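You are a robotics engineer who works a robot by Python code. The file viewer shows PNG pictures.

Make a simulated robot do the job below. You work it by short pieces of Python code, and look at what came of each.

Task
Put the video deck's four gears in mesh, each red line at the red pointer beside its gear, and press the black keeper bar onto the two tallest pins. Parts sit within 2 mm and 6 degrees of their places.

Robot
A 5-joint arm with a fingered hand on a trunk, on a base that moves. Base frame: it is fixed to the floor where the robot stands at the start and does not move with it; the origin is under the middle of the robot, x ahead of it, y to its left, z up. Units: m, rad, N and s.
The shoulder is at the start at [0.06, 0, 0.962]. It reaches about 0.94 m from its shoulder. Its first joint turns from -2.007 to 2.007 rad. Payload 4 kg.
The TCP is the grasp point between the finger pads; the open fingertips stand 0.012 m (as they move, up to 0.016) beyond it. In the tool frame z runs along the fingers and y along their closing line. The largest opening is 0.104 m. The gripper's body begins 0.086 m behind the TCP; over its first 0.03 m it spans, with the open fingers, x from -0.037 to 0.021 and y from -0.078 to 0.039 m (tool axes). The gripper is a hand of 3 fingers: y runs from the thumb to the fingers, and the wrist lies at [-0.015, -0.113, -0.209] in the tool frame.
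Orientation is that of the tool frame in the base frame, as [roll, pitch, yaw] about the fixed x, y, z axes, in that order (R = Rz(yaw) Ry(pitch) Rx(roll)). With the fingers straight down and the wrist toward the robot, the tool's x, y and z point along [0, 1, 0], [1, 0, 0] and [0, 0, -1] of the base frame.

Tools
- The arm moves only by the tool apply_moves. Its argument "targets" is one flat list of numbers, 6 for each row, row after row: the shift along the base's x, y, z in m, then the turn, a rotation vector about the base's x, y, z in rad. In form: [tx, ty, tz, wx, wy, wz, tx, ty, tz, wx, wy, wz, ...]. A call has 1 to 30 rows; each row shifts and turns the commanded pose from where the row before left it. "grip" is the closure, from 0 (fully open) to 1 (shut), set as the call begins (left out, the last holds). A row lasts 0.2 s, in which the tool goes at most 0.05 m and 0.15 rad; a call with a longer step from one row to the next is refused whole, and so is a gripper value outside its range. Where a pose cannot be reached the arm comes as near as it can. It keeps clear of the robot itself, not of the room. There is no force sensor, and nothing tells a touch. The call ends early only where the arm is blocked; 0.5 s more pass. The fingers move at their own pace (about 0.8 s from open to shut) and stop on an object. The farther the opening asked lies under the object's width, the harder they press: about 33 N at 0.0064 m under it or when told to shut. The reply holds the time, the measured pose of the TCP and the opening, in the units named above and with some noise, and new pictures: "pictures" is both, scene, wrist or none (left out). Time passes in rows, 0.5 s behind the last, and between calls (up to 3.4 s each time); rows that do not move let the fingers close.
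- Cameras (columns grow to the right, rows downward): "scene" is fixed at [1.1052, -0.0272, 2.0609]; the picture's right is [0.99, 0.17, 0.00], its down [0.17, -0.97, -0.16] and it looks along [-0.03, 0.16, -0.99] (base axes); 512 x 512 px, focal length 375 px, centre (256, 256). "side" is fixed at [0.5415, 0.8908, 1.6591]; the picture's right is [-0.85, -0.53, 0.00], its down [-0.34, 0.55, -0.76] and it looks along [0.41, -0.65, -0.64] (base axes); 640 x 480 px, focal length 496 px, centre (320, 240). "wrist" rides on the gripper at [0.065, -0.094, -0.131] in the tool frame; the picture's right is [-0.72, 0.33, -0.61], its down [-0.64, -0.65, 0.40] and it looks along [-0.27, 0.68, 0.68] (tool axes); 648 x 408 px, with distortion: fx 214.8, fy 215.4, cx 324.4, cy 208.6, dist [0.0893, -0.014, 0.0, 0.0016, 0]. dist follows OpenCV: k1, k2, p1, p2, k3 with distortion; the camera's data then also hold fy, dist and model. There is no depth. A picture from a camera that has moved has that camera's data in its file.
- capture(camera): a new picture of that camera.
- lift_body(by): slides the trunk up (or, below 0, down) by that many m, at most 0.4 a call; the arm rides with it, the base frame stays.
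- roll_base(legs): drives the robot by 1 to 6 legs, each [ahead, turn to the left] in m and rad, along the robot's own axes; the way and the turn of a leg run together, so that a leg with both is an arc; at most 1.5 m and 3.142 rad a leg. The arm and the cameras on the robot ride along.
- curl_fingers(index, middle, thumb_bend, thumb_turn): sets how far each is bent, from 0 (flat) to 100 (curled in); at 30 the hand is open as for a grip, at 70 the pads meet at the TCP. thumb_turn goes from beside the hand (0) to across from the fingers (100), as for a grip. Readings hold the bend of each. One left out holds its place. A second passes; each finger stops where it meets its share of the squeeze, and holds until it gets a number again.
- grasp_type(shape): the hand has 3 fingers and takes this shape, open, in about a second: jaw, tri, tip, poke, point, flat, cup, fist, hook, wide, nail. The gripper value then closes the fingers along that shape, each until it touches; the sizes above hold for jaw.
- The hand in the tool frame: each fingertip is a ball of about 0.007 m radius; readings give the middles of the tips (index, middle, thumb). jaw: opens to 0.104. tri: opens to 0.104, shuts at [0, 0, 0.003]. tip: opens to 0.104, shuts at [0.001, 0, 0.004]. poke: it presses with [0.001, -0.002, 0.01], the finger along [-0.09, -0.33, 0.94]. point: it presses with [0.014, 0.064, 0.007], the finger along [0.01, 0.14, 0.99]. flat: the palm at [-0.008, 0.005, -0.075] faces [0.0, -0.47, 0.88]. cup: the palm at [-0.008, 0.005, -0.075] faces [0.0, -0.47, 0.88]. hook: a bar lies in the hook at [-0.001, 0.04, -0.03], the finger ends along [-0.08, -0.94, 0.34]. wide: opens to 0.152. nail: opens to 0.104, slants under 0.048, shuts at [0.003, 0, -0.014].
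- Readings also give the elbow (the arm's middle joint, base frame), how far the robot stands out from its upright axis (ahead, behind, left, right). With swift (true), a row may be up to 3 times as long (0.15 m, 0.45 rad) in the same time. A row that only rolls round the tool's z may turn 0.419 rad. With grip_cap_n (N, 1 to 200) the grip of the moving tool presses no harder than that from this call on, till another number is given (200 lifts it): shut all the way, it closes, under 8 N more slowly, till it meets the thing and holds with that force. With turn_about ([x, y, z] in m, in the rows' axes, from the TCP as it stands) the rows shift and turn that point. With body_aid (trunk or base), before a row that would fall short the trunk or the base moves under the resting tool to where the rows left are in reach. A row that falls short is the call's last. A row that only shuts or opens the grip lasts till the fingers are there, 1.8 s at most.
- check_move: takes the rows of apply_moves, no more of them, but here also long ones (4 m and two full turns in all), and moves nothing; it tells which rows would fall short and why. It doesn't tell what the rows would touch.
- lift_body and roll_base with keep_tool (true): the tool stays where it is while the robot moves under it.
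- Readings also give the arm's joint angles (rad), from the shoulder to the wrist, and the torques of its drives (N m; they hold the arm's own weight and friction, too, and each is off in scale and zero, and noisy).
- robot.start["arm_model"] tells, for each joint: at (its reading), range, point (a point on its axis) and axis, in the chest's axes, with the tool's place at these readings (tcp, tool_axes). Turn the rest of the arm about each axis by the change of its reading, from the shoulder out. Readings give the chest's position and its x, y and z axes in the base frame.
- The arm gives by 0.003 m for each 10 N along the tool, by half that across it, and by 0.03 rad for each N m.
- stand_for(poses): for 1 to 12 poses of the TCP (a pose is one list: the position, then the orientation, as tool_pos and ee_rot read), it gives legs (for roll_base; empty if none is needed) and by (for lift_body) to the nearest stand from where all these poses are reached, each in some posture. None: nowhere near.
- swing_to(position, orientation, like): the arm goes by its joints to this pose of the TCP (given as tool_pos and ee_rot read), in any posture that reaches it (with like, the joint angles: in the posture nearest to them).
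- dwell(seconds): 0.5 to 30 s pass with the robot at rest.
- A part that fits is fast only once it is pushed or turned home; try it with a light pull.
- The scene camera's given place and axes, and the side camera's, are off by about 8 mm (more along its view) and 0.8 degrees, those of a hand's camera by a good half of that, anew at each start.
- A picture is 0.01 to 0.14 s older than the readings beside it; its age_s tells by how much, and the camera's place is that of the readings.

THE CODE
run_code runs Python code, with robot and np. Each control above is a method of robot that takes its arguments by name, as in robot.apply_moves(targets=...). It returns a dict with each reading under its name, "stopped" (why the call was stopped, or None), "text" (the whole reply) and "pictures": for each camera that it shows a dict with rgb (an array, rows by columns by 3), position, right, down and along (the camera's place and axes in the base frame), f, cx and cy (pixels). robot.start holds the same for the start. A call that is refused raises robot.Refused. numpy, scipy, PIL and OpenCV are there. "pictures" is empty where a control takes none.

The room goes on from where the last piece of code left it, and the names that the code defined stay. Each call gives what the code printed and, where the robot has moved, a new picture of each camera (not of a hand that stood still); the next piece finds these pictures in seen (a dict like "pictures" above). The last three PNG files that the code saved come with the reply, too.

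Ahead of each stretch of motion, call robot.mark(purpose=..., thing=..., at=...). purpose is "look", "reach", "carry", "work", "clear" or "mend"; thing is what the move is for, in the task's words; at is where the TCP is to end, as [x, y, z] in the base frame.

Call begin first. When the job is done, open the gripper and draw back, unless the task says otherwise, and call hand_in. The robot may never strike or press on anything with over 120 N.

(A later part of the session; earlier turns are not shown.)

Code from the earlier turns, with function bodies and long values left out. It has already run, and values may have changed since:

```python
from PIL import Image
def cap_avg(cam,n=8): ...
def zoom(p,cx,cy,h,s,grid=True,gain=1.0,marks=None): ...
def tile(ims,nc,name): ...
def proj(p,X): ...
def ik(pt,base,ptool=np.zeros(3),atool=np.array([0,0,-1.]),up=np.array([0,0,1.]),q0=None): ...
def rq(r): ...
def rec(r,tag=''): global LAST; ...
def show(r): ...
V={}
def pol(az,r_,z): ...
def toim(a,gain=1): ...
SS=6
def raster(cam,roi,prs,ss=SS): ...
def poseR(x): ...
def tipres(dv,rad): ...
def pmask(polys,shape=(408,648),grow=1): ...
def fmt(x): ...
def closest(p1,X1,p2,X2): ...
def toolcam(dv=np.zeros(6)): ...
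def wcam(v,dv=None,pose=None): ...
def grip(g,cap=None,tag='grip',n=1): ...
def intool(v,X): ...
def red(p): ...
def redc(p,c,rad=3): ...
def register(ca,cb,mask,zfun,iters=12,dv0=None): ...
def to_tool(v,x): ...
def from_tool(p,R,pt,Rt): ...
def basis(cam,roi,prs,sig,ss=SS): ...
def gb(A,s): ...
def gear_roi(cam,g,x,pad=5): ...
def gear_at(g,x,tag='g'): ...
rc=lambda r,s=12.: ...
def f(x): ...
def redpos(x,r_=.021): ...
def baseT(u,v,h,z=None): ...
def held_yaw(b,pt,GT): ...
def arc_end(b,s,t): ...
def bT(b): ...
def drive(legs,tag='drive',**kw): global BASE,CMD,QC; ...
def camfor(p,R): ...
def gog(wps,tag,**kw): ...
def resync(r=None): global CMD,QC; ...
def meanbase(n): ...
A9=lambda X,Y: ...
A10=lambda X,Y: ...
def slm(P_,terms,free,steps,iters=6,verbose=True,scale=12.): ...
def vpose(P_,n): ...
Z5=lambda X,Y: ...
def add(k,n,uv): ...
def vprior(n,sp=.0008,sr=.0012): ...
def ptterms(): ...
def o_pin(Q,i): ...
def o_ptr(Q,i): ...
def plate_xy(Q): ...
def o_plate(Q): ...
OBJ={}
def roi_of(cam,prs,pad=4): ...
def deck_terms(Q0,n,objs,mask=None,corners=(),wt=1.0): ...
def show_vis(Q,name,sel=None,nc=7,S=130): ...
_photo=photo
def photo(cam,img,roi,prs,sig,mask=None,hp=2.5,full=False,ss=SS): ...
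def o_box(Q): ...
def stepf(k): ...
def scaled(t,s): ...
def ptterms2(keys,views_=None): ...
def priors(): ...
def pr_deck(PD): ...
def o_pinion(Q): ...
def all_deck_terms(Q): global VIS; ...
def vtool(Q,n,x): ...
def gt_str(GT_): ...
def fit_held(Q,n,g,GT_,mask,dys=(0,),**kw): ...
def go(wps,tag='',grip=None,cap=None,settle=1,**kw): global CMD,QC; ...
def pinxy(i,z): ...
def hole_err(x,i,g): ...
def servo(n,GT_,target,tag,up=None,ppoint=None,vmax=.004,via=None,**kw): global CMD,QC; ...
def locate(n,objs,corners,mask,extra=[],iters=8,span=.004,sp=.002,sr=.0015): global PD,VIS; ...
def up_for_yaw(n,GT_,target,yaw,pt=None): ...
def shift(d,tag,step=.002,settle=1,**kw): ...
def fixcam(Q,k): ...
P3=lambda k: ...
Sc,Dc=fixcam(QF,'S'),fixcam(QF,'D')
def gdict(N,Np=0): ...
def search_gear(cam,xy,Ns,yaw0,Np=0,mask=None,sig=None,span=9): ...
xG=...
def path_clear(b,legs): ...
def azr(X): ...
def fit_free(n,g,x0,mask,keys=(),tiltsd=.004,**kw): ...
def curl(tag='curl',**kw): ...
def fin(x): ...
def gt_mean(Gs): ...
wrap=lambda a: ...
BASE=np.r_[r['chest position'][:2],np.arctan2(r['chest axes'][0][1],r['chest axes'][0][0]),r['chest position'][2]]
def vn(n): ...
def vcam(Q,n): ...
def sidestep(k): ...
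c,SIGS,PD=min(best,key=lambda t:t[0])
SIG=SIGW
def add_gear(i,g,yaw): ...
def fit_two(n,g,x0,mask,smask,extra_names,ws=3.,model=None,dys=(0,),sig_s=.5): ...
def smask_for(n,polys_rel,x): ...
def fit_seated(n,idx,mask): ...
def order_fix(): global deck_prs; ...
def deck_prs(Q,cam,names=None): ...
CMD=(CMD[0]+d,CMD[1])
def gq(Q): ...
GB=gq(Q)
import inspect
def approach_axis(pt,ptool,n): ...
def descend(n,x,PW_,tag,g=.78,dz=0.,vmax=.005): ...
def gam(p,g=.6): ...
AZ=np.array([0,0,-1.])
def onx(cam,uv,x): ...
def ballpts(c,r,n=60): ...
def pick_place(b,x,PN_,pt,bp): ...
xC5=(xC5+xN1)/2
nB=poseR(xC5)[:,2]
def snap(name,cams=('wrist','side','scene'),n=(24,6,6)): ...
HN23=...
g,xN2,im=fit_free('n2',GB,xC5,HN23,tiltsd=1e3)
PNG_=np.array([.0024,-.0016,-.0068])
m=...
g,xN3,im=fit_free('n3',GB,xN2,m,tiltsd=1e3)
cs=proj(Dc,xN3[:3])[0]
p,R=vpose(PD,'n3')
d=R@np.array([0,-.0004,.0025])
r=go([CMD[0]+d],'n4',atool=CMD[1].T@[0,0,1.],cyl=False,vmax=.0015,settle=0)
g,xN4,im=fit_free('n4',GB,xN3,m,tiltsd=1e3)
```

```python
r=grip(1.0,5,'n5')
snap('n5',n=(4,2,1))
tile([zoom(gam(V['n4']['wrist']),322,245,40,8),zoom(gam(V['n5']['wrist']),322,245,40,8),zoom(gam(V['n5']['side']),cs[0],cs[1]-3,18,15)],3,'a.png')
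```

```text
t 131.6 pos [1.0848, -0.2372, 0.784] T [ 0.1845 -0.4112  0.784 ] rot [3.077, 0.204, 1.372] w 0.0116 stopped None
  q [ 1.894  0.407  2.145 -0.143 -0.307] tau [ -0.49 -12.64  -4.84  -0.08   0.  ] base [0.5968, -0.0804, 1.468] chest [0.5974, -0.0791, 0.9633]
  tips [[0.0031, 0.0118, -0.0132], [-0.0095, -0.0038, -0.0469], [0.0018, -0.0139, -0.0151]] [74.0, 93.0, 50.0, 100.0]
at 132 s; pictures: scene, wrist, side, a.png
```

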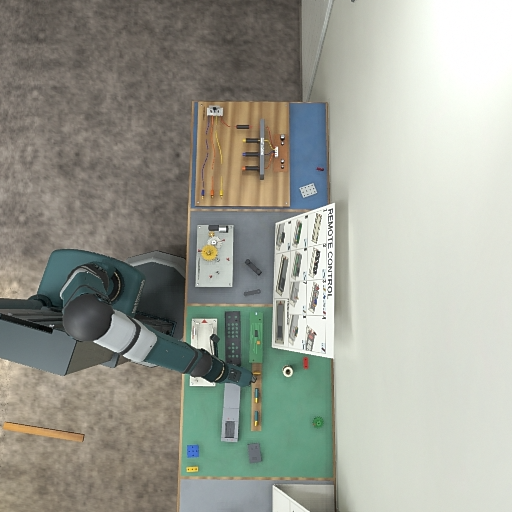

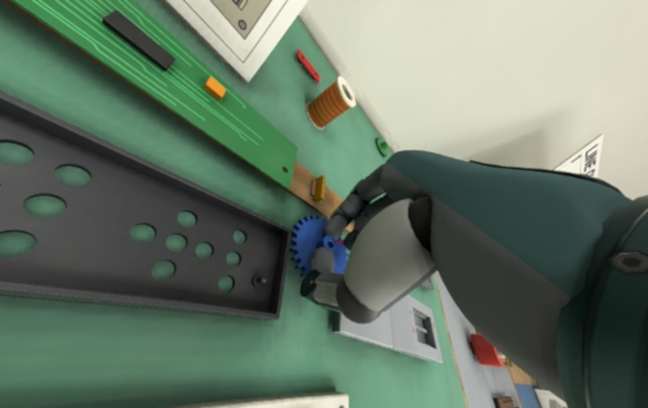

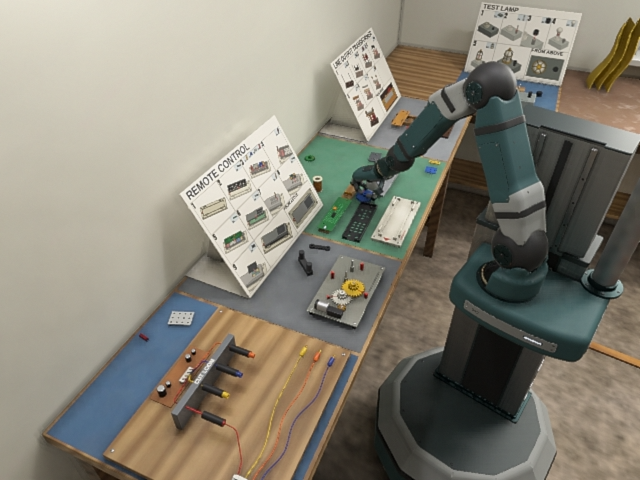

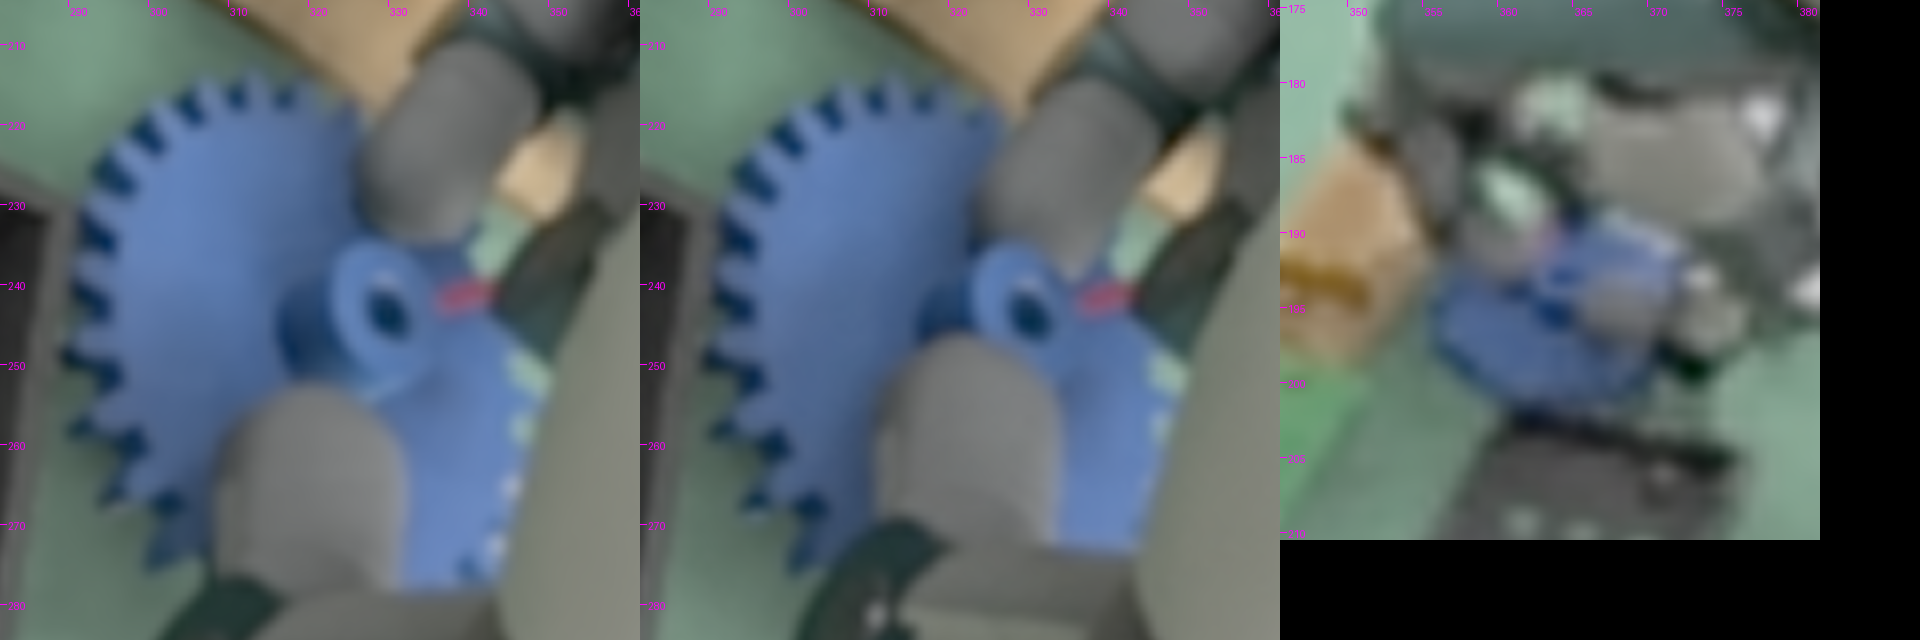

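```python
HN=pmask([[(311,254),(315,248),(321,245.5),(328,247),(334,255),(335,272),(350,272),(350,330),(290,320),(301,284),(311,268)],[(323,229),(326,235),(335,240),(340,236),(347,221),(360,190),(335,205),(330,218)],[(342,244),(344,233),(350,228),(380,220),(380,290),(344,290),(347,255)]],grow=1)
G5,x5,im0=fit_held(PD,'n5',GB,vtool(PD,'n4',xN4),HN)
robot.mark(purpose='carry',thing='blue gear',at=[float(PD['x3']),float(PD['y3']),float(PD['z0']+PD['hc3']+.005-.008)])
r=go([CMD[0]+nB*.011],'n6',atool=CMD[1].T@[0,0,1.],cyl=False,vmax=.006,settle=0)
snap('n6',n=(3,1,1))
G6_,x6,im=fit_held(PD,'n6',GB,G5,HN)
r=rec(robot.dwell(seconds=1.0),'dwell');show(r);print(r['fingertips'])
snap('n7',n=(3,1,1))
G7_,x7,im=fit_held(PD,'n7',GB,G6_,HN)
tile([zoom(gam(V[n]['wrist']),322,245,40,7) for n in('n5','n6','n7')]+im,3,'a.png')
```

```text
n5 144049 xyz [ 1.0823 -0.23    0.7927] yaw -49.78 tilt [-10.72  -0.62] tool xyz [ 2.52 -1.66 -7.99] yaw -128.77 tilt [ 0.9  -1.27]
t 132.5 pos [1.0825, -0.2345, 0.7935] T [ 0.1827 -0.4082  0.7935] rot [3.079, 0.201, 1.372] w 0.0095 stopped None
  q [ 1.892  0.382  2.15  -0.122 -0.305] tau [ -0.79 -13.54  -6.72  -0.8    0.02] base [0.5968, -0.0804, 1.468] chest [0.5975, -0.0792, 0.9632]
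  rows 2 err mm [ 0.9 -2.   0.2] by joints [0.4 0.  0.8] rot [-0.21 -0.1   0.21] tips [[0.0026, 0.0115, -0.0145], [-0.0092, -0.0024, -0.0527], [0.0018, -0.0139, -0.0151]] [74.0, 97.0, 50.0, 100.0]
n6 106247 xyz [ 1.0801 -0.2274  0.8014] yaw -49.16 tilt [-9.15 -0.7 ] tool xyz [ 3.01 -2.43 -8.18] yaw -128.21 tilt [ 1.09 -2.74]
t 133.5 pos [1.0826, -0.2345, 0.7936] T [ 0.1828 -0.4082  0.7936] rot [3.079, 0.201, 1.372] w 0.0094 stopped None
  q [ 1.892  0.382  2.15  -0.122 -0.305] tau [ -0.86 -14.04  -6.54  -0.81   0.01] base [0.5968, -0.0804, 1.468] chest [0.5974, -0.0792, 0.9632]
[[0.0026, 0.0115, -0.0145], [-0.0093, -0.0029, -0.0545], [0.0032, -0.0134, -0.0148]]
n7 101290 xyz [ 1.0797 -0.2271  0.8017] yaw -50.19 tilt [-8.31  0.74] tool xyz [ 3.17 -2.82 -8.63] yaw -129.10 tilt [ 2.66 -3.28]
at 133 s; pictures: scene, wrist, side, a.png
```

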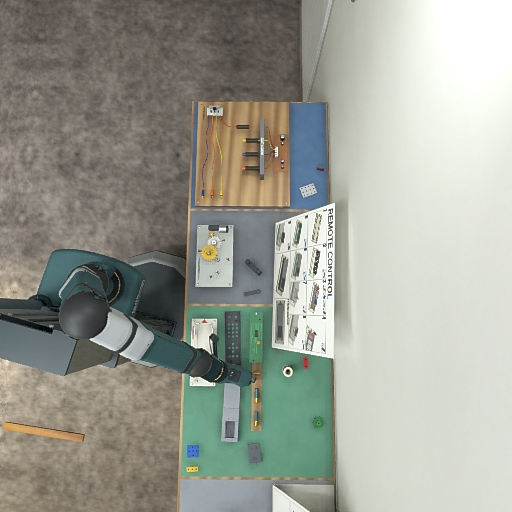

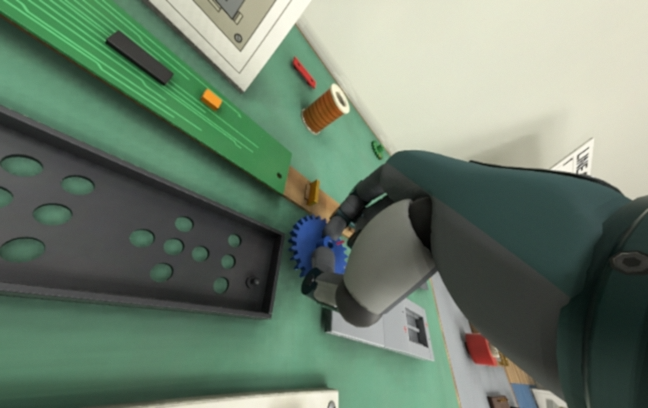

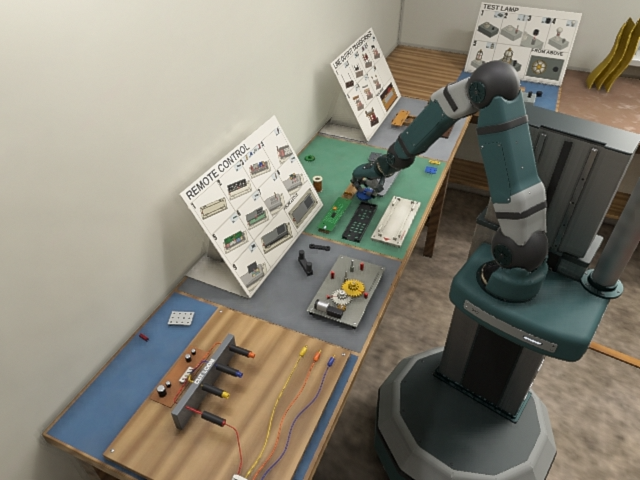

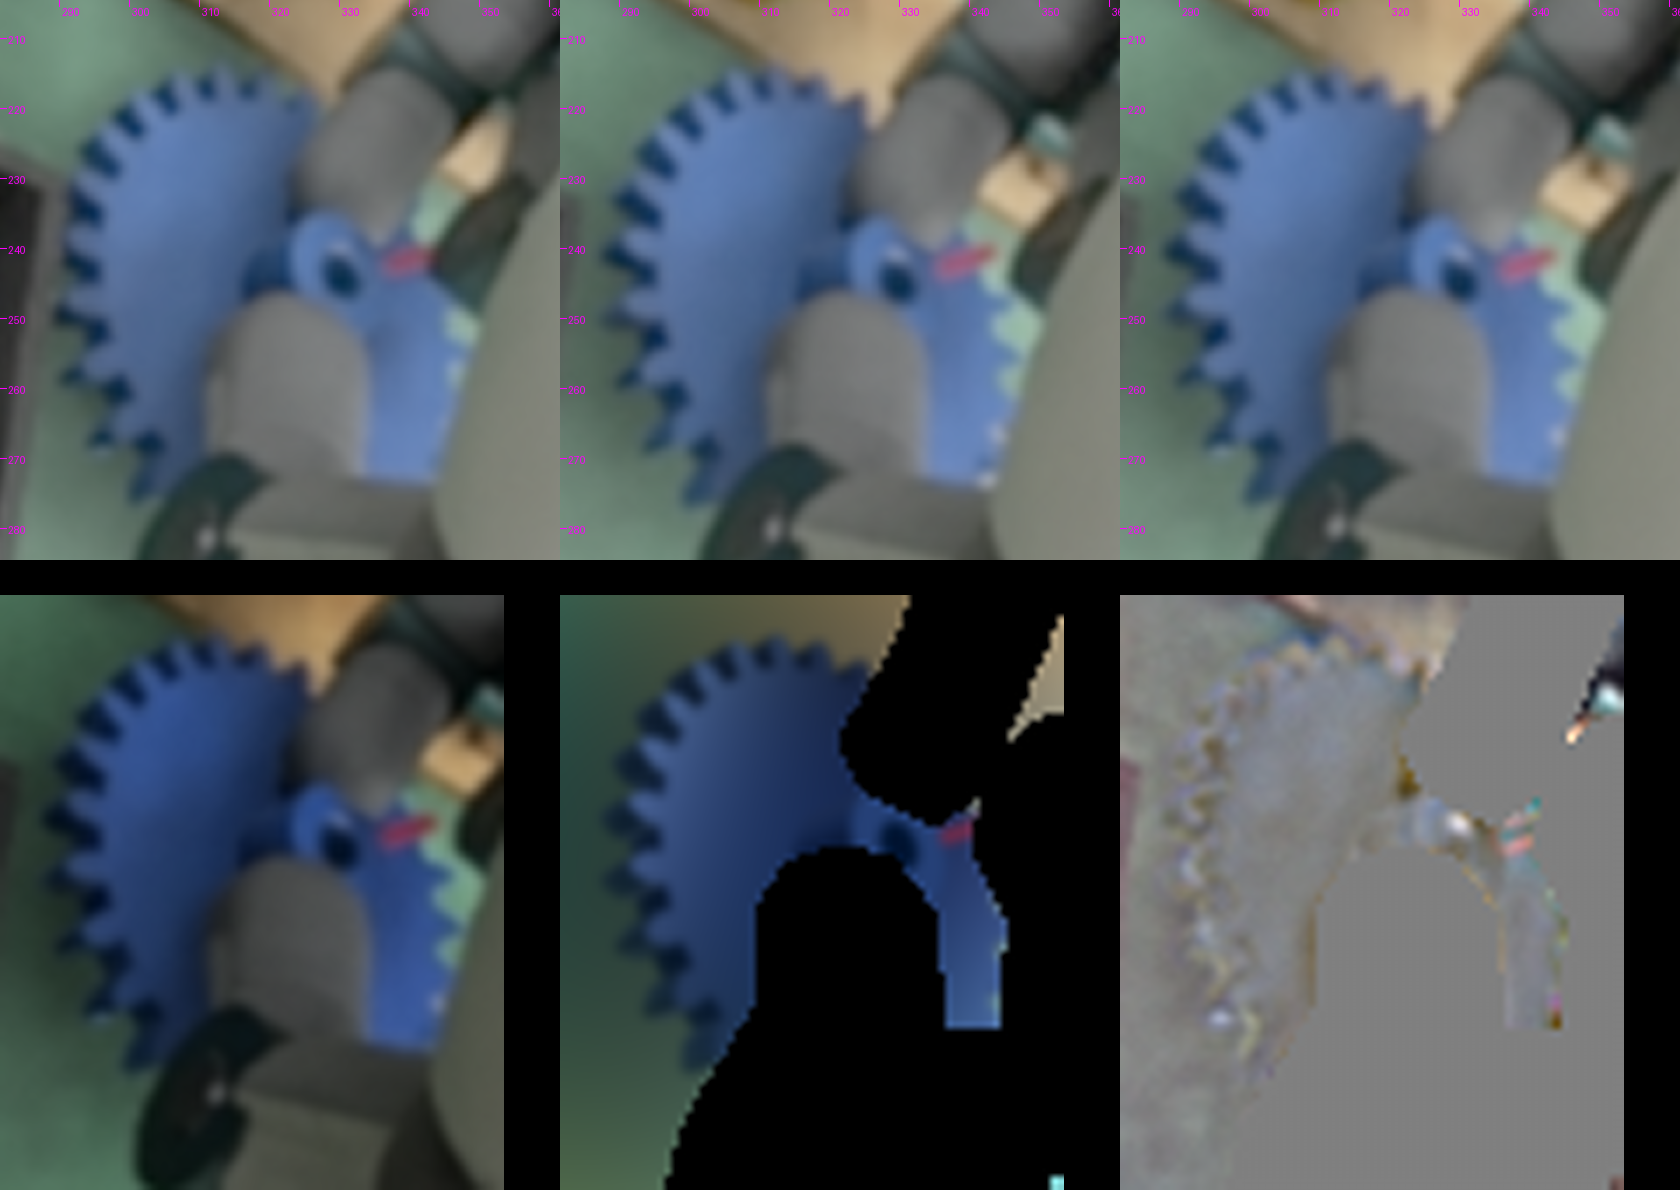

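```python
GT=G7_
pc=CMD[0]+CMD[1]@GT[0];az0,r0=azr(pc);print(az0,r0)
r=gog([pc+np.array([0,.001,.008]),pol(az0+12,r0-.02,.825)],'n8',vmax=.024,settle=0)
snap('n8',n=(3,1,1))
G8_,x8,im=fit_held(PD,'n8',GB,GT,HN,dys=(-2,0,2))
tile([zoom(gam(V[n]['wrist']),322,245,40,7) for n in('n6','n7','n8')]+im,3,'a.png')
```

```text
-33.04046480092102 0.5190472041251953
t 136.3 pos [1.0969, -0.1233, 0.818] T [ 0.215  -0.3008  0.818 ] rot [3.096, 0.064, 1.415] w 0.0094 stopped None
  q [ 1.695  0.283  2.192 -0.03  -0.098] tau [ -0.99 -13.09  -6.65  -0.86   0.06] base [0.5968, -0.0804, 1.468] chest [0.5974, -0.0791, 0.9632]
  rows 8 err mm [1.7 0.6 1.3] by joints [0.3 1.5 2.2] rot [-0.34 -0.05  0.59] tips [[0.0026, 0.0115, -0.0145], [-0.0093, -0.0029, -0.0545], [0.0032, -0.0134, -0.0148]] [74.0, 97.0, 50.0, 100.0]
n8 115712 xyz [ 1.0928 -0.1182  0.827 ] yaw -48.03 tilt [0.05 0.06] tool xyz [ 3.13 -2.88 -8.47] yaw -129.24 tilt [ 2.82 -3.65]
at 136 s; pictures: scene, wrist, side, a.png
```

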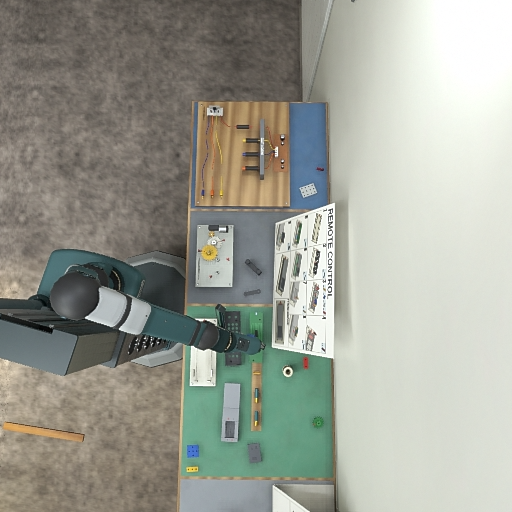

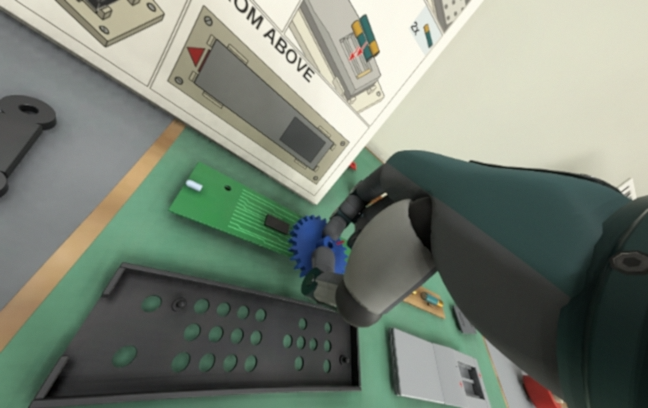

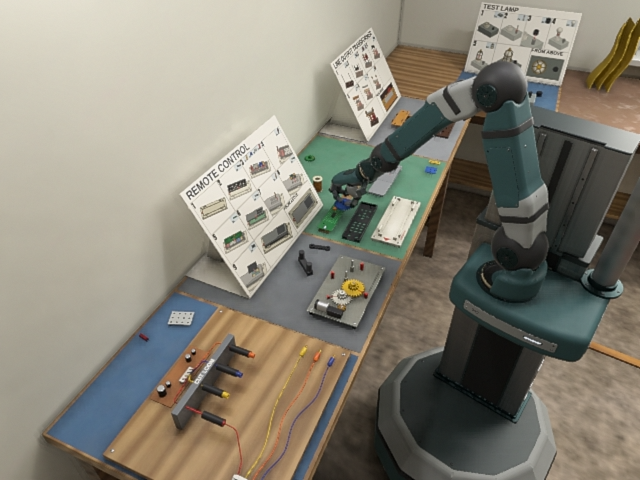

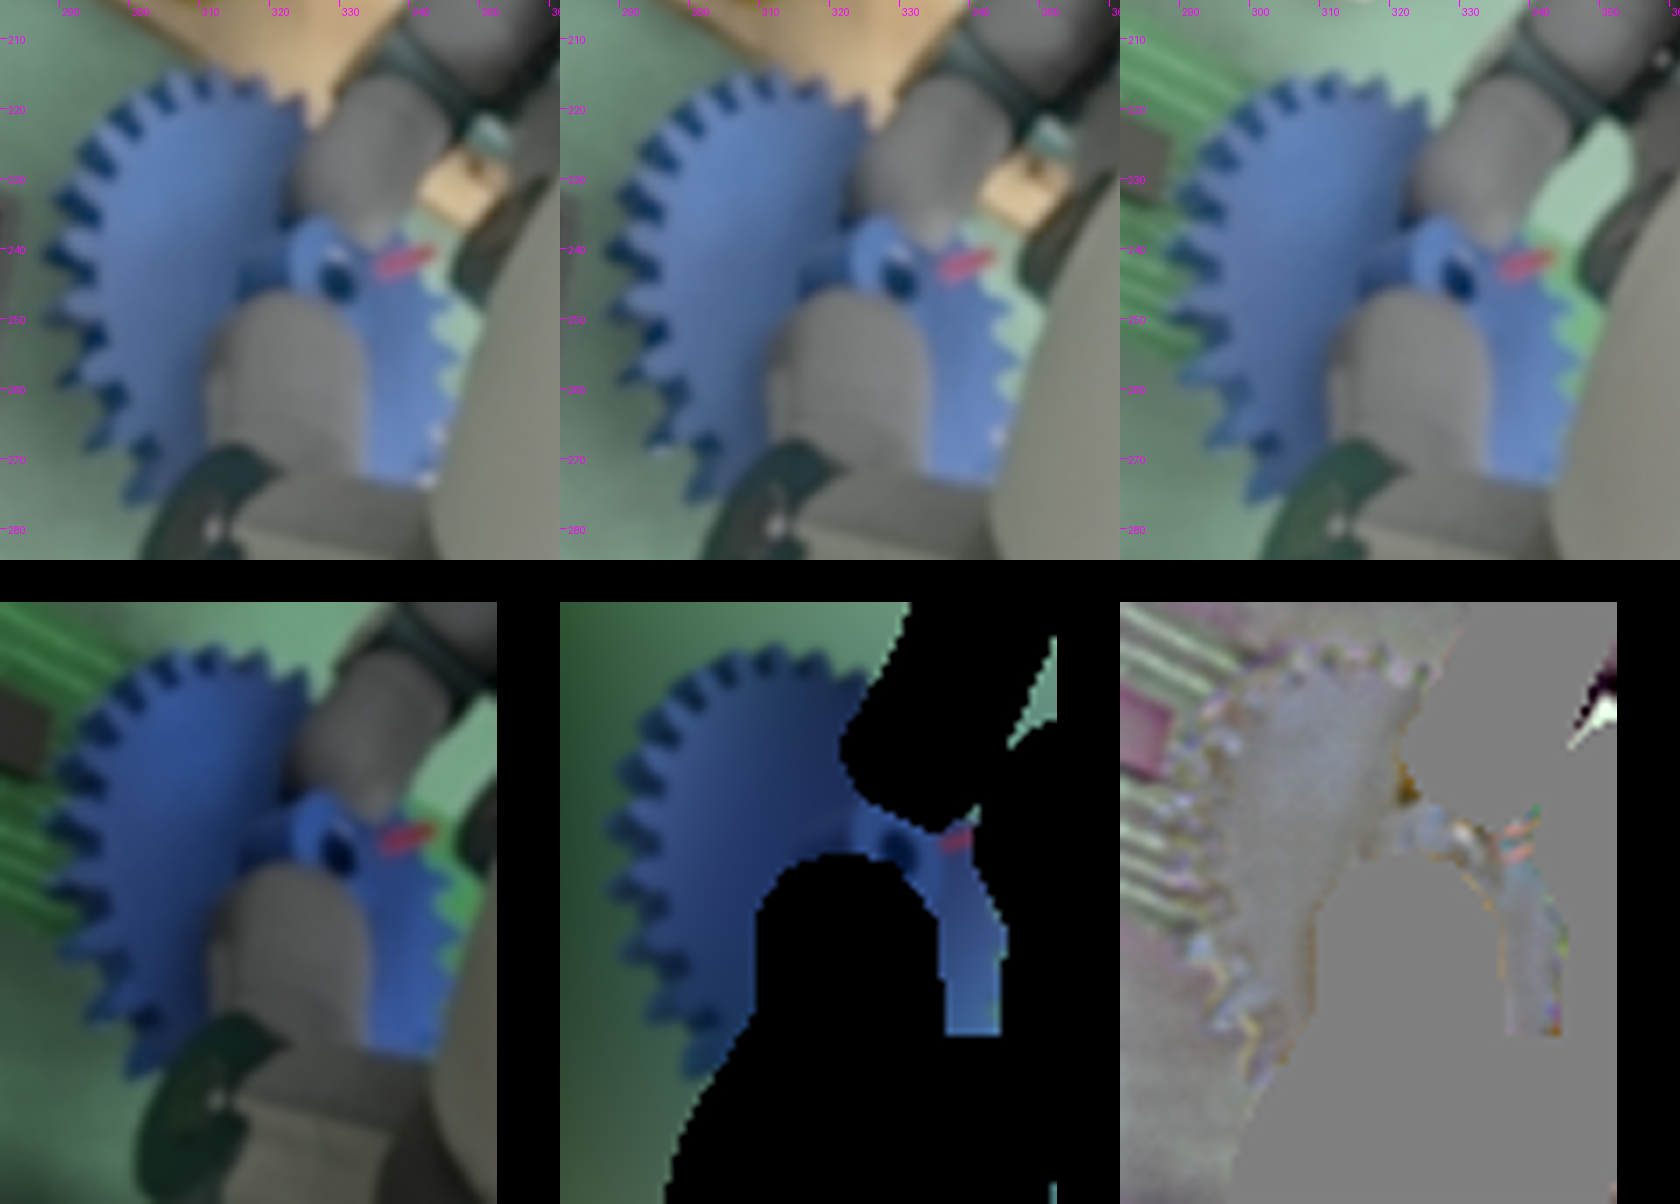

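```python
GT=G8_
from scipy.optimize import brentq
tgt3=pinxy(3,PD['z0']+PD['hc3']+.005)
print('ptr3',np.degrees(PD['a3']),'ptr4',np.degrees(PD['a4']))
for t in(14,18,22):
    s=brentq(lambda s:held_yaw(arc_end(BASE,s,np.radians(t)),tgt3,GT)[0]-12.3,-.5,-.05);b=arc_end(BASE,s,np.radians(t))
    q,p,R,e=ik(np.r_[xG[:2],.786],b,np.array([.002,-.001,-.008]),AZ)
    print(t,round(s,4),bT(b).round(3),np.degrees(held_yaw(b,tgt3,GT)[1]).round(1),'green q',np.degrees(q).round(1),round(e,5))
```

```text
ptr3 11.928984825496617 ptr4 -139.90059521112826
14 -0.2534 [-0.308 -0.425 88.533] [ 50.8  21.4 119.3  -0.7  -5.7] green q [104.1  59.3  55.9  27.8   0. ] 0.0
18 -0.2486 [-0.298 -0.421 92.533] [ 54.8  20.6 120.7  -1.2  -5.7] green q [108.5  58.4  57.6  27.    0. ] 0.0
22 -0.2442 [-0.289 -0.417 96.533] [ 58.8  19.8 121.9  -1.7  -5.7] green q [112.   57.7  59.   26.3  -0.6] 0.01105
at 136 s; pictures: none, as the robot has not moved
```

```python
r=drive([(-.251,np.radians(17))])
print(held_yaw(BASE,tgt3,GT)[0])
hov=pinxy(3,PD['z0']+PD['ht3']+.005+.008)
az0,r0=azr(CMD[0]+CMD[1]@GT[0]);az1,r1=azr(hov);print(az0,r0,az1,r1)
r=gog([pol(az0+.45*(az1-az0),(r0+r1)/2,.858),pol(az1-4,r1,.858),hov],'n9',vmax=.04)
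snap('n9',n=(16,12,4))
G9_,x9,im=fit_held(PD,'n9',GB,GT,HN,dys=(-2,0,2))
toim(V['n9']['wrist']['f32'][120:360,170:410]).resize((960,960),Image.BICUBIC).save('b.png')
cs=proj(Dc,x9[:3])[0]
tile([zoom(gam(V[n]['wrist']),322,245,40,7) for n in('n8','n9')]+[zoom(gam(V['n9']['side'],.8),cs[0],cs[1],28,10)]+im,3,'a.png')
```

```text
t 138.5 pos [1.098, -0.2224, 0.8182] T [ 0.1999 -0.3987  0.8182] rot [3.094, 0.061, 1.711] w 0.0094 stopped None
  q [ 1.695  0.284  2.192 -0.031 -0.098] tau [ -0.79 -12.79  -6.85  -0.78   0.  ] base [0.6097, -0.325, 1.765] chest [0.6106, -0.3265, 0.961]
  expected [-0.3007 -0.4235 91.5325] chest [-0.2979 -0.4218 91.4829] from tool [-0.2995 -0.4205 91.4337] [] [[0.0026, 0.0115, -0.0145], [-0.0093, -0.0029, -0.0545], [0.0032, -0.0134, -0.0148]]
12.445081343746907
-4.095653366464693 0.49898913743470846 39.45897907637341 0.524500822223418
t 142.2 pos [0.9465, 0.1282, 0.8422] T [ 0.1077 -0.0281  0.8422] rot [3.088, 0.068, 2.482] w 0.0078 stopped None
  q [ 0.932  0.29   2.091  0.058 -0.106] tau [ -0.6  -13.79  -7.08  -0.87   0.03] base [0.6097, -0.325, 1.765] chest [0.6106, -0.3265, 0.961]
  rows 14 err mm [-2.8  0.5  2. ] by joints [-1.1  1.8  0.8] rot [ 0.03 -0.38  0.55] tips [[0.0026, 0.0098, -0.0142], [-0.0093, -0.0029, -0.0545], [0.0033, -0.0143, -0.0154]] [74.0, 98.0, 50.0, 100.0]
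n9 224158 xyz [0.9439 0.1292 0.8479] yaw 13.19 tilt [ 0.05 -0.41] tool xyz [ 2.72 -2.45 -7.27] yaw -129.05 tilt [ 2.79 -3.63]
at 142 s; pictures: scene, wrist, side, b.png, a.png
```

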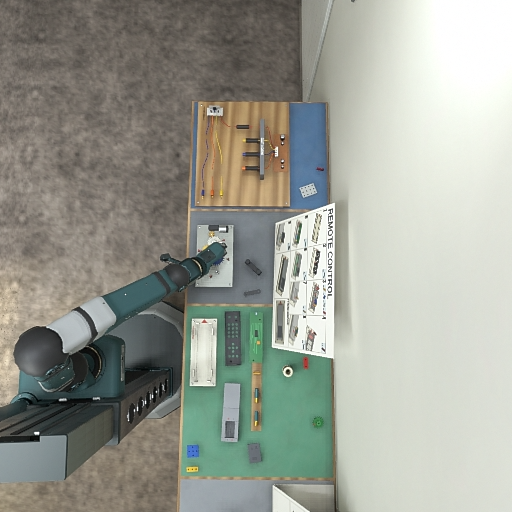

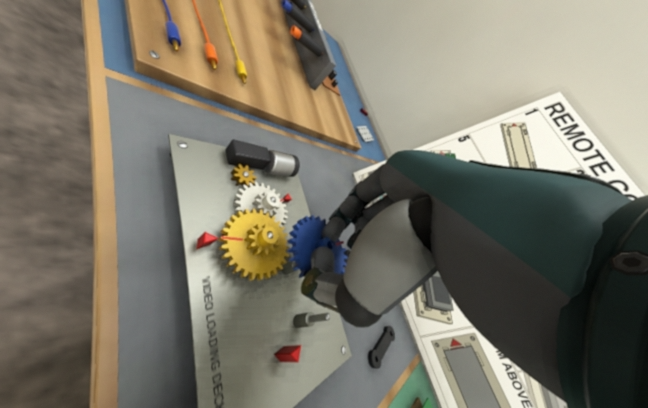

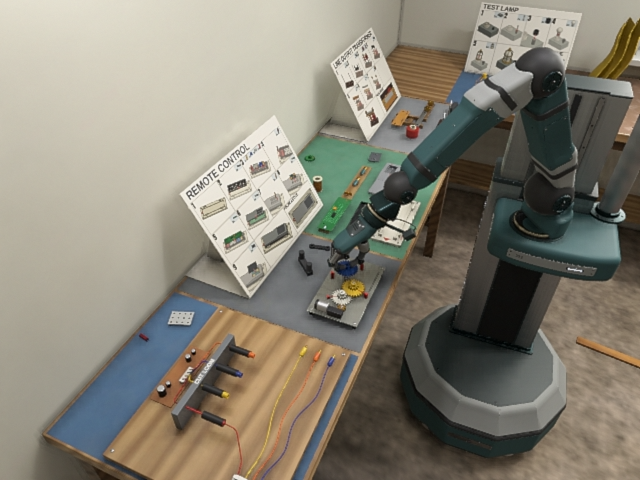

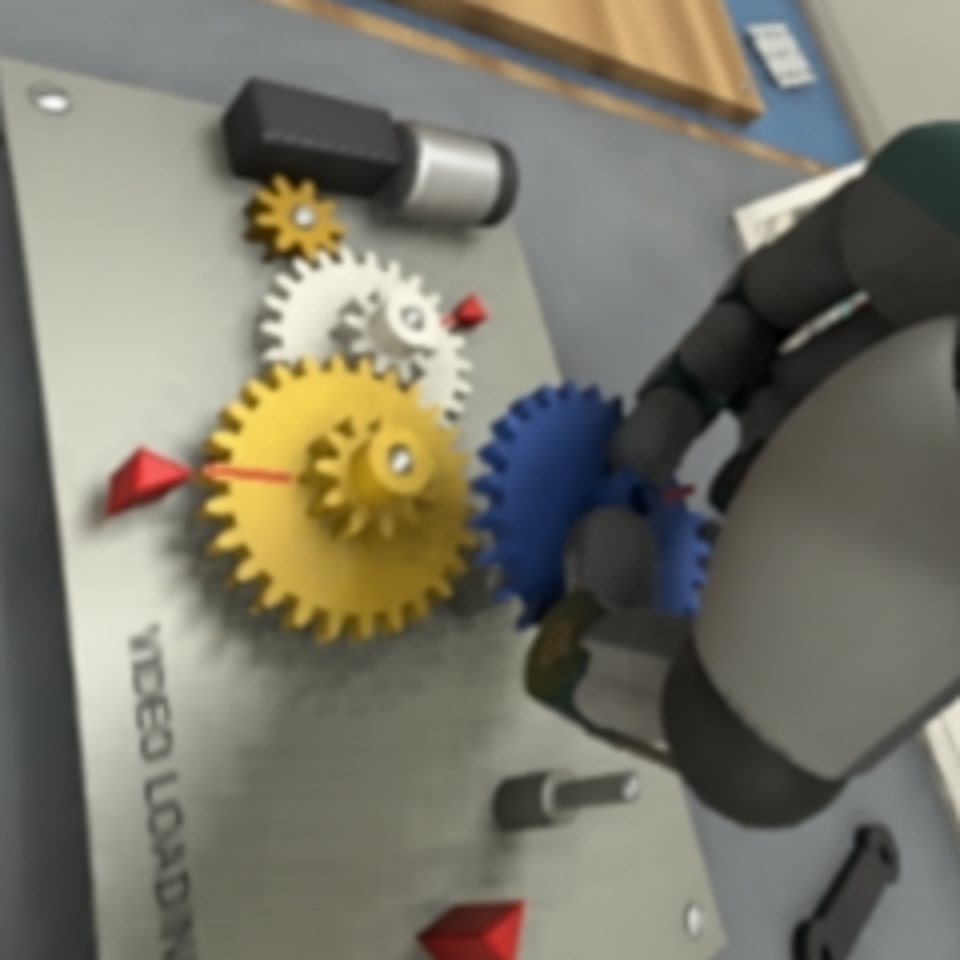

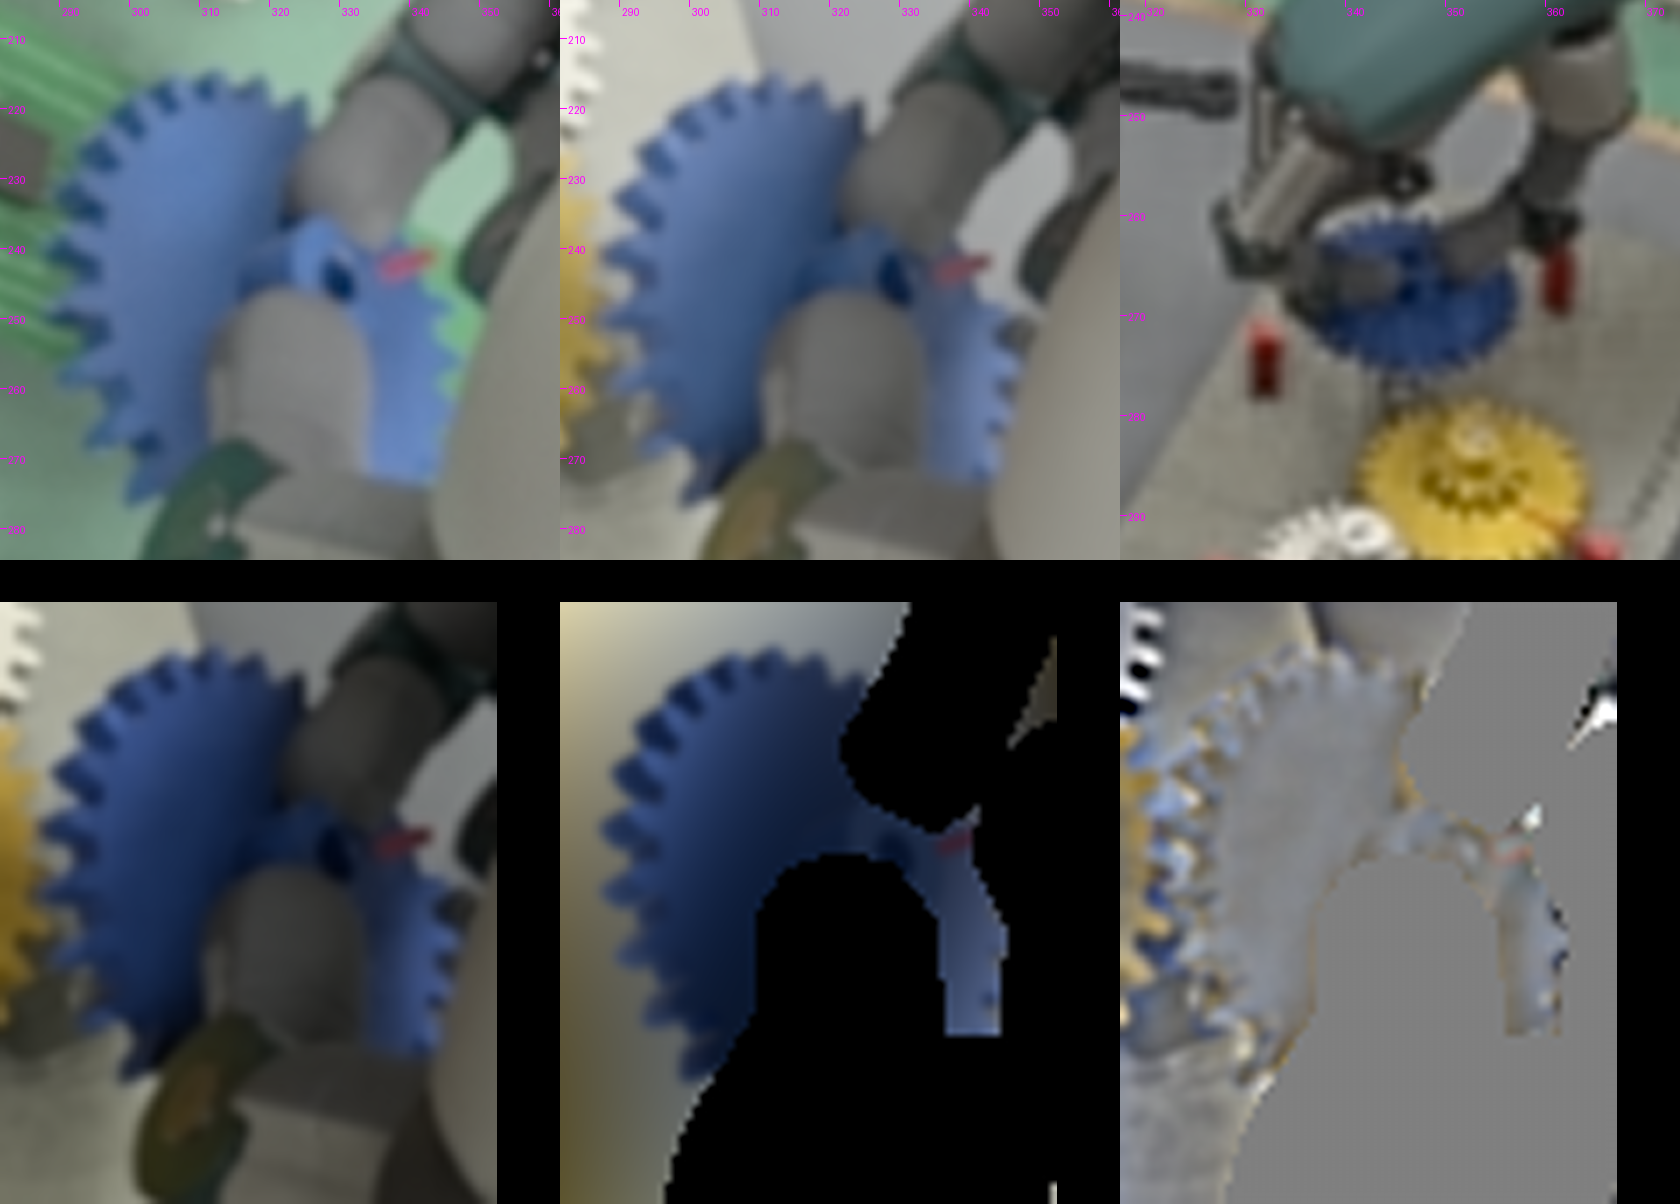

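```python
HANDN=pmask([[(286,241),(288,230),(297,219),(310,214),(326,217),(335,205),(356,182),(400,148),(648,148),(648,408),(520,408),(430,285),(380,325),(360,329),(340,315),(312,302),(300,290),(301,278),(293,268),(288,259)]],grow=2)
print([proj(vcam(PD,'n9'),np.r_[c,PD['z0']])[0].round(0) for c in plate_xy(PD)])
locate('n9',['gear1','gear2','ptr1','ptr2','pin4','ptr4','pinion','box'],(0,1,2,3),HANDN,span=.004)
show_vis(PD,'b.png',nc=6)
x9=from_tool(*vpose(PD,'n9'),*G9_)
SPN=[[(-22,-25),(-20,-2),(-12,2),(-4,3),(-1,0.5),(-2,-3),(-8,-5),(-10,-9),(-10,-25)],[(2,-1),(3,-5),(8,-8),(10,-25),(25,-25),(18,-3),(11,-2),(6,1),(3,1)],[(-12,-25),(-10,-8),(3,-7.5),(10,-25)]]
cs=proj(vcam(PD,'side:n9'),x9[:3])[0];print(cs)
ims=[]
for ws in(0,3,6):
    G_,x_,im=fit_two('n9',GB,x9,HN,smask_for('n9',SPN,x9),['gear1','gear2','pin3','ptr3','pin4','ptr4'],ws=ws);print('   hole',hole_err(x_,3,GB))
    if ws==3: ims=im;G9b,x9b=G_,x_
tile(ims,3,'a.png')
```

```text
[array([203., 486.]), array([351., 354.]), array([293., 159.]), array([166., 129.])]
n9 cam corr [-1.32  1.33  0.87  0.98  1.78  3.87] 1740805
[346.1879 267.3395]
n9 ws 0 158809 xyz [0.9426 0.1305 0.8488] yaw 13.41 tilt [ 0.11 -0.3 ] tool xyz [ 2.72 -2.45 -7.27] yaw -129.05 tilt [ 2.79 -3.63]
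   hole (array([-1.7327,  3.1395]), np.float64(8.511299485940281))
n9 ws 3 328389 xyz [0.9426 0.1305 0.8488] yaw 13.41 tilt [ 0.11 -0.3 ] tool xyz [ 2.72 -2.45 -7.27] yaw -129.05 tilt [ 2.79 -3.63]
   hole (array([-1.7327,  3.1395]), np.float64(8.511299485940281))
n9 ws 6 563031 xyz [0.9427 0.1306 0.8487] yaw 13.54 tilt [ 0.36 -0.04] tool xyz [ 2.67 -2.38 -7.16] yaw -128.93 tilt [ 2.75 -3.99]
   hole (array([-1.6664,  3.1838]), np.float64(8.402840457385562))
at 142 s; pictures: b.png, a.png
```

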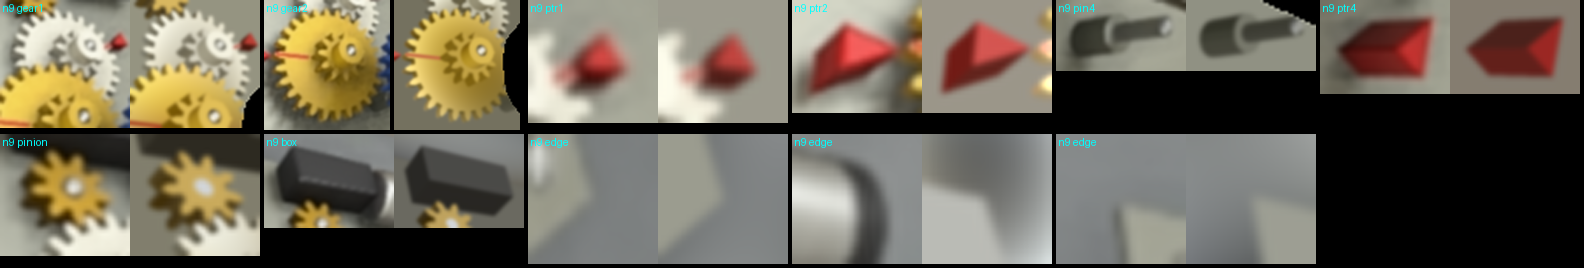

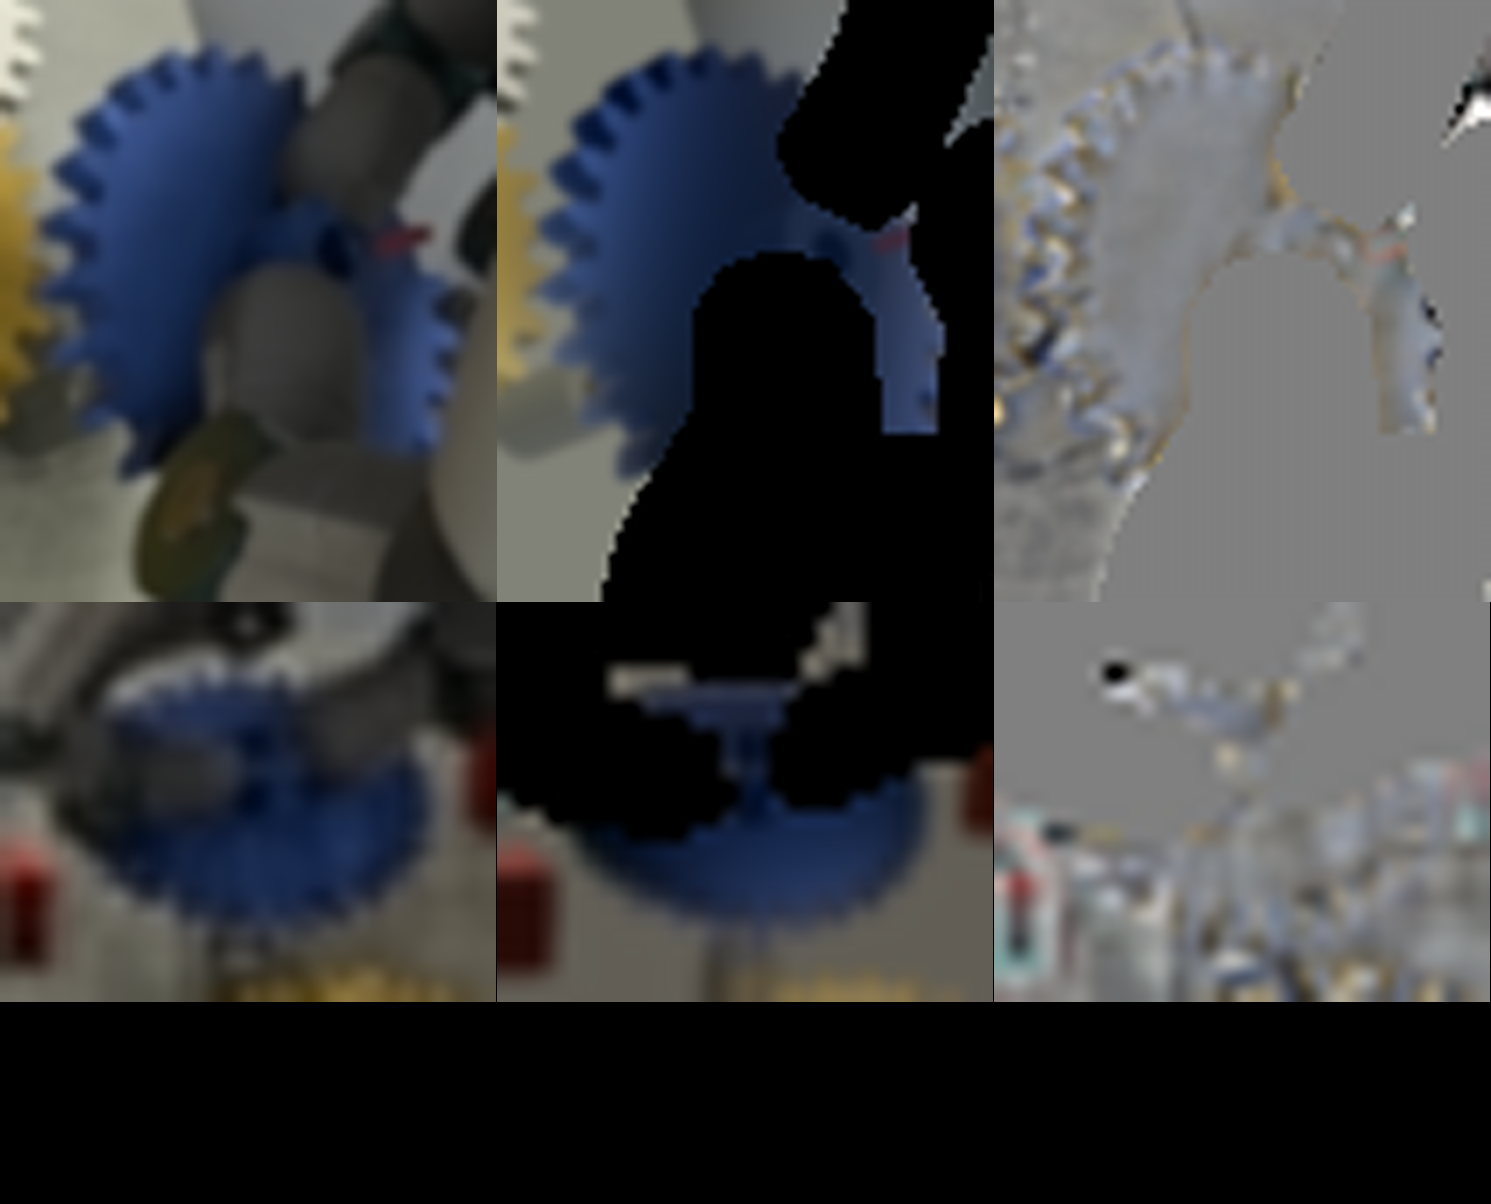

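```python
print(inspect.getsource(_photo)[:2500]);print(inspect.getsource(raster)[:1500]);print(SS,SIG)
from scipy.optimize import minimize
def shiftcam(c,d): o=dict(c);o['cx']=c['cx']+d[0];o['cy']=c['cy']+d[1];return o
def side_cost(cam,roi,prs,mask,sig=.5,ss=None): return rc(photo(cam,cam['f32'],roi,prs,sig,mask,ss=ss or 12))
def quadmin(F,g1,g2):
    Z=np.array([[F(a,b) for b in g2] for a in g1]);A,B_=np.meshgrid(g1,g2,indexing='ij');i,j=np.unravel_index(Z.argmin(),Z.shape);w=np.exp(-((A-g1[i])**2/(g1[1]-g1[0])**2+(B_-g2[j])**2/(g2[1]-g2[0])**2)/6).ravel()
    M=np.c_[np.ones(A.size),A.ravel(),B_.ravel(),A.ravel()**2,A.ravel()*B_.ravel(),B_.ravel()**2];c=np.linalg.lstsq(M*w[:,None],Z.ravel()*w,rcond=None)[0]
    return np.linalg.solve([[2*c[3],c[4]],[c[4],2*c[5]]],-c[1:3]),Z.min()
csd=vcam(PD,'side:n9');g_=np.linspace(-.6,.6,7);ones=np.ones((480,640),np.float32)
for ob in['gear2','gear1','ptr3','ptr2']:
    roi=roi_of(csd,OBJ[ob][0](PD),3);prs=deck_prs(PD,csd,['gear1','gear2','ptr1','ptr2','ptr3','pinion'])
    print(ob,quadmin(lambda a,b:side_cost(shiftcam(csd,(a,b)),roi,prs,ones),g_,g_))
```

```text
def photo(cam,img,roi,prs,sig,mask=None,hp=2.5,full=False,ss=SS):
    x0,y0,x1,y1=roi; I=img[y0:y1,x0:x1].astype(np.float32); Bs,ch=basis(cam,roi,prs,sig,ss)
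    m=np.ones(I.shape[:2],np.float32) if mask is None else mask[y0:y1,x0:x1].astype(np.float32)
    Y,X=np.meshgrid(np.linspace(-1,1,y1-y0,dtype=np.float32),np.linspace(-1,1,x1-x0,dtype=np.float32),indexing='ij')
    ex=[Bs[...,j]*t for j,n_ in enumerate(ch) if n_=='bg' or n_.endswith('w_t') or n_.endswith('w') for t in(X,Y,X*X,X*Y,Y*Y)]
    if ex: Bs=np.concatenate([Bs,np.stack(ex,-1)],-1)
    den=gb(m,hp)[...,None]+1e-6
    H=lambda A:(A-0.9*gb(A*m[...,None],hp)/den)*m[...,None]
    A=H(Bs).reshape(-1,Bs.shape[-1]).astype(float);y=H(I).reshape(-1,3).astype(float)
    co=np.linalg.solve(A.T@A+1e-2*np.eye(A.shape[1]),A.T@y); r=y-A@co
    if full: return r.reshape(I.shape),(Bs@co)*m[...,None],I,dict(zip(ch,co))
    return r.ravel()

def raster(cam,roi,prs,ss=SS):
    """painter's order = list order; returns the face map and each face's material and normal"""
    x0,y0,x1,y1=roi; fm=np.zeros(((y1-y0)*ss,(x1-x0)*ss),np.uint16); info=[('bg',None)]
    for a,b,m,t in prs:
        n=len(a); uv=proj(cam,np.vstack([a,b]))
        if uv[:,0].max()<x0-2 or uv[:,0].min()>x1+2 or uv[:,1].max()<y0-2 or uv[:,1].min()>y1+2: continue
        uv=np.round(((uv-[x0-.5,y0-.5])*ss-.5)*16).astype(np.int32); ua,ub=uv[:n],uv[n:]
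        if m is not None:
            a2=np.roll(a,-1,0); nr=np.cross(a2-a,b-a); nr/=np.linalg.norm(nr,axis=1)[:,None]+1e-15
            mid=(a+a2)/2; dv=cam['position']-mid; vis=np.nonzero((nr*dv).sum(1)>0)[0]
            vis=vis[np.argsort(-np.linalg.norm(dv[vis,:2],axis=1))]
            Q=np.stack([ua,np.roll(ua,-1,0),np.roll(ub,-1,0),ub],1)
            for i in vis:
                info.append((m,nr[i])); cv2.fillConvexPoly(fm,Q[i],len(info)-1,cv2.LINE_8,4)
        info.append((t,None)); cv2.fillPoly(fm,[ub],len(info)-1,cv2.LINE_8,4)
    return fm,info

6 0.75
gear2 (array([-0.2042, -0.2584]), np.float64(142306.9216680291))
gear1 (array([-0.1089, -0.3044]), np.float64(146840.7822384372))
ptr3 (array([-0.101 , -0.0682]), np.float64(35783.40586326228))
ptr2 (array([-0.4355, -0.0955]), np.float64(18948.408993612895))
at 142 s; pictures: none, as the robot has not moved
```

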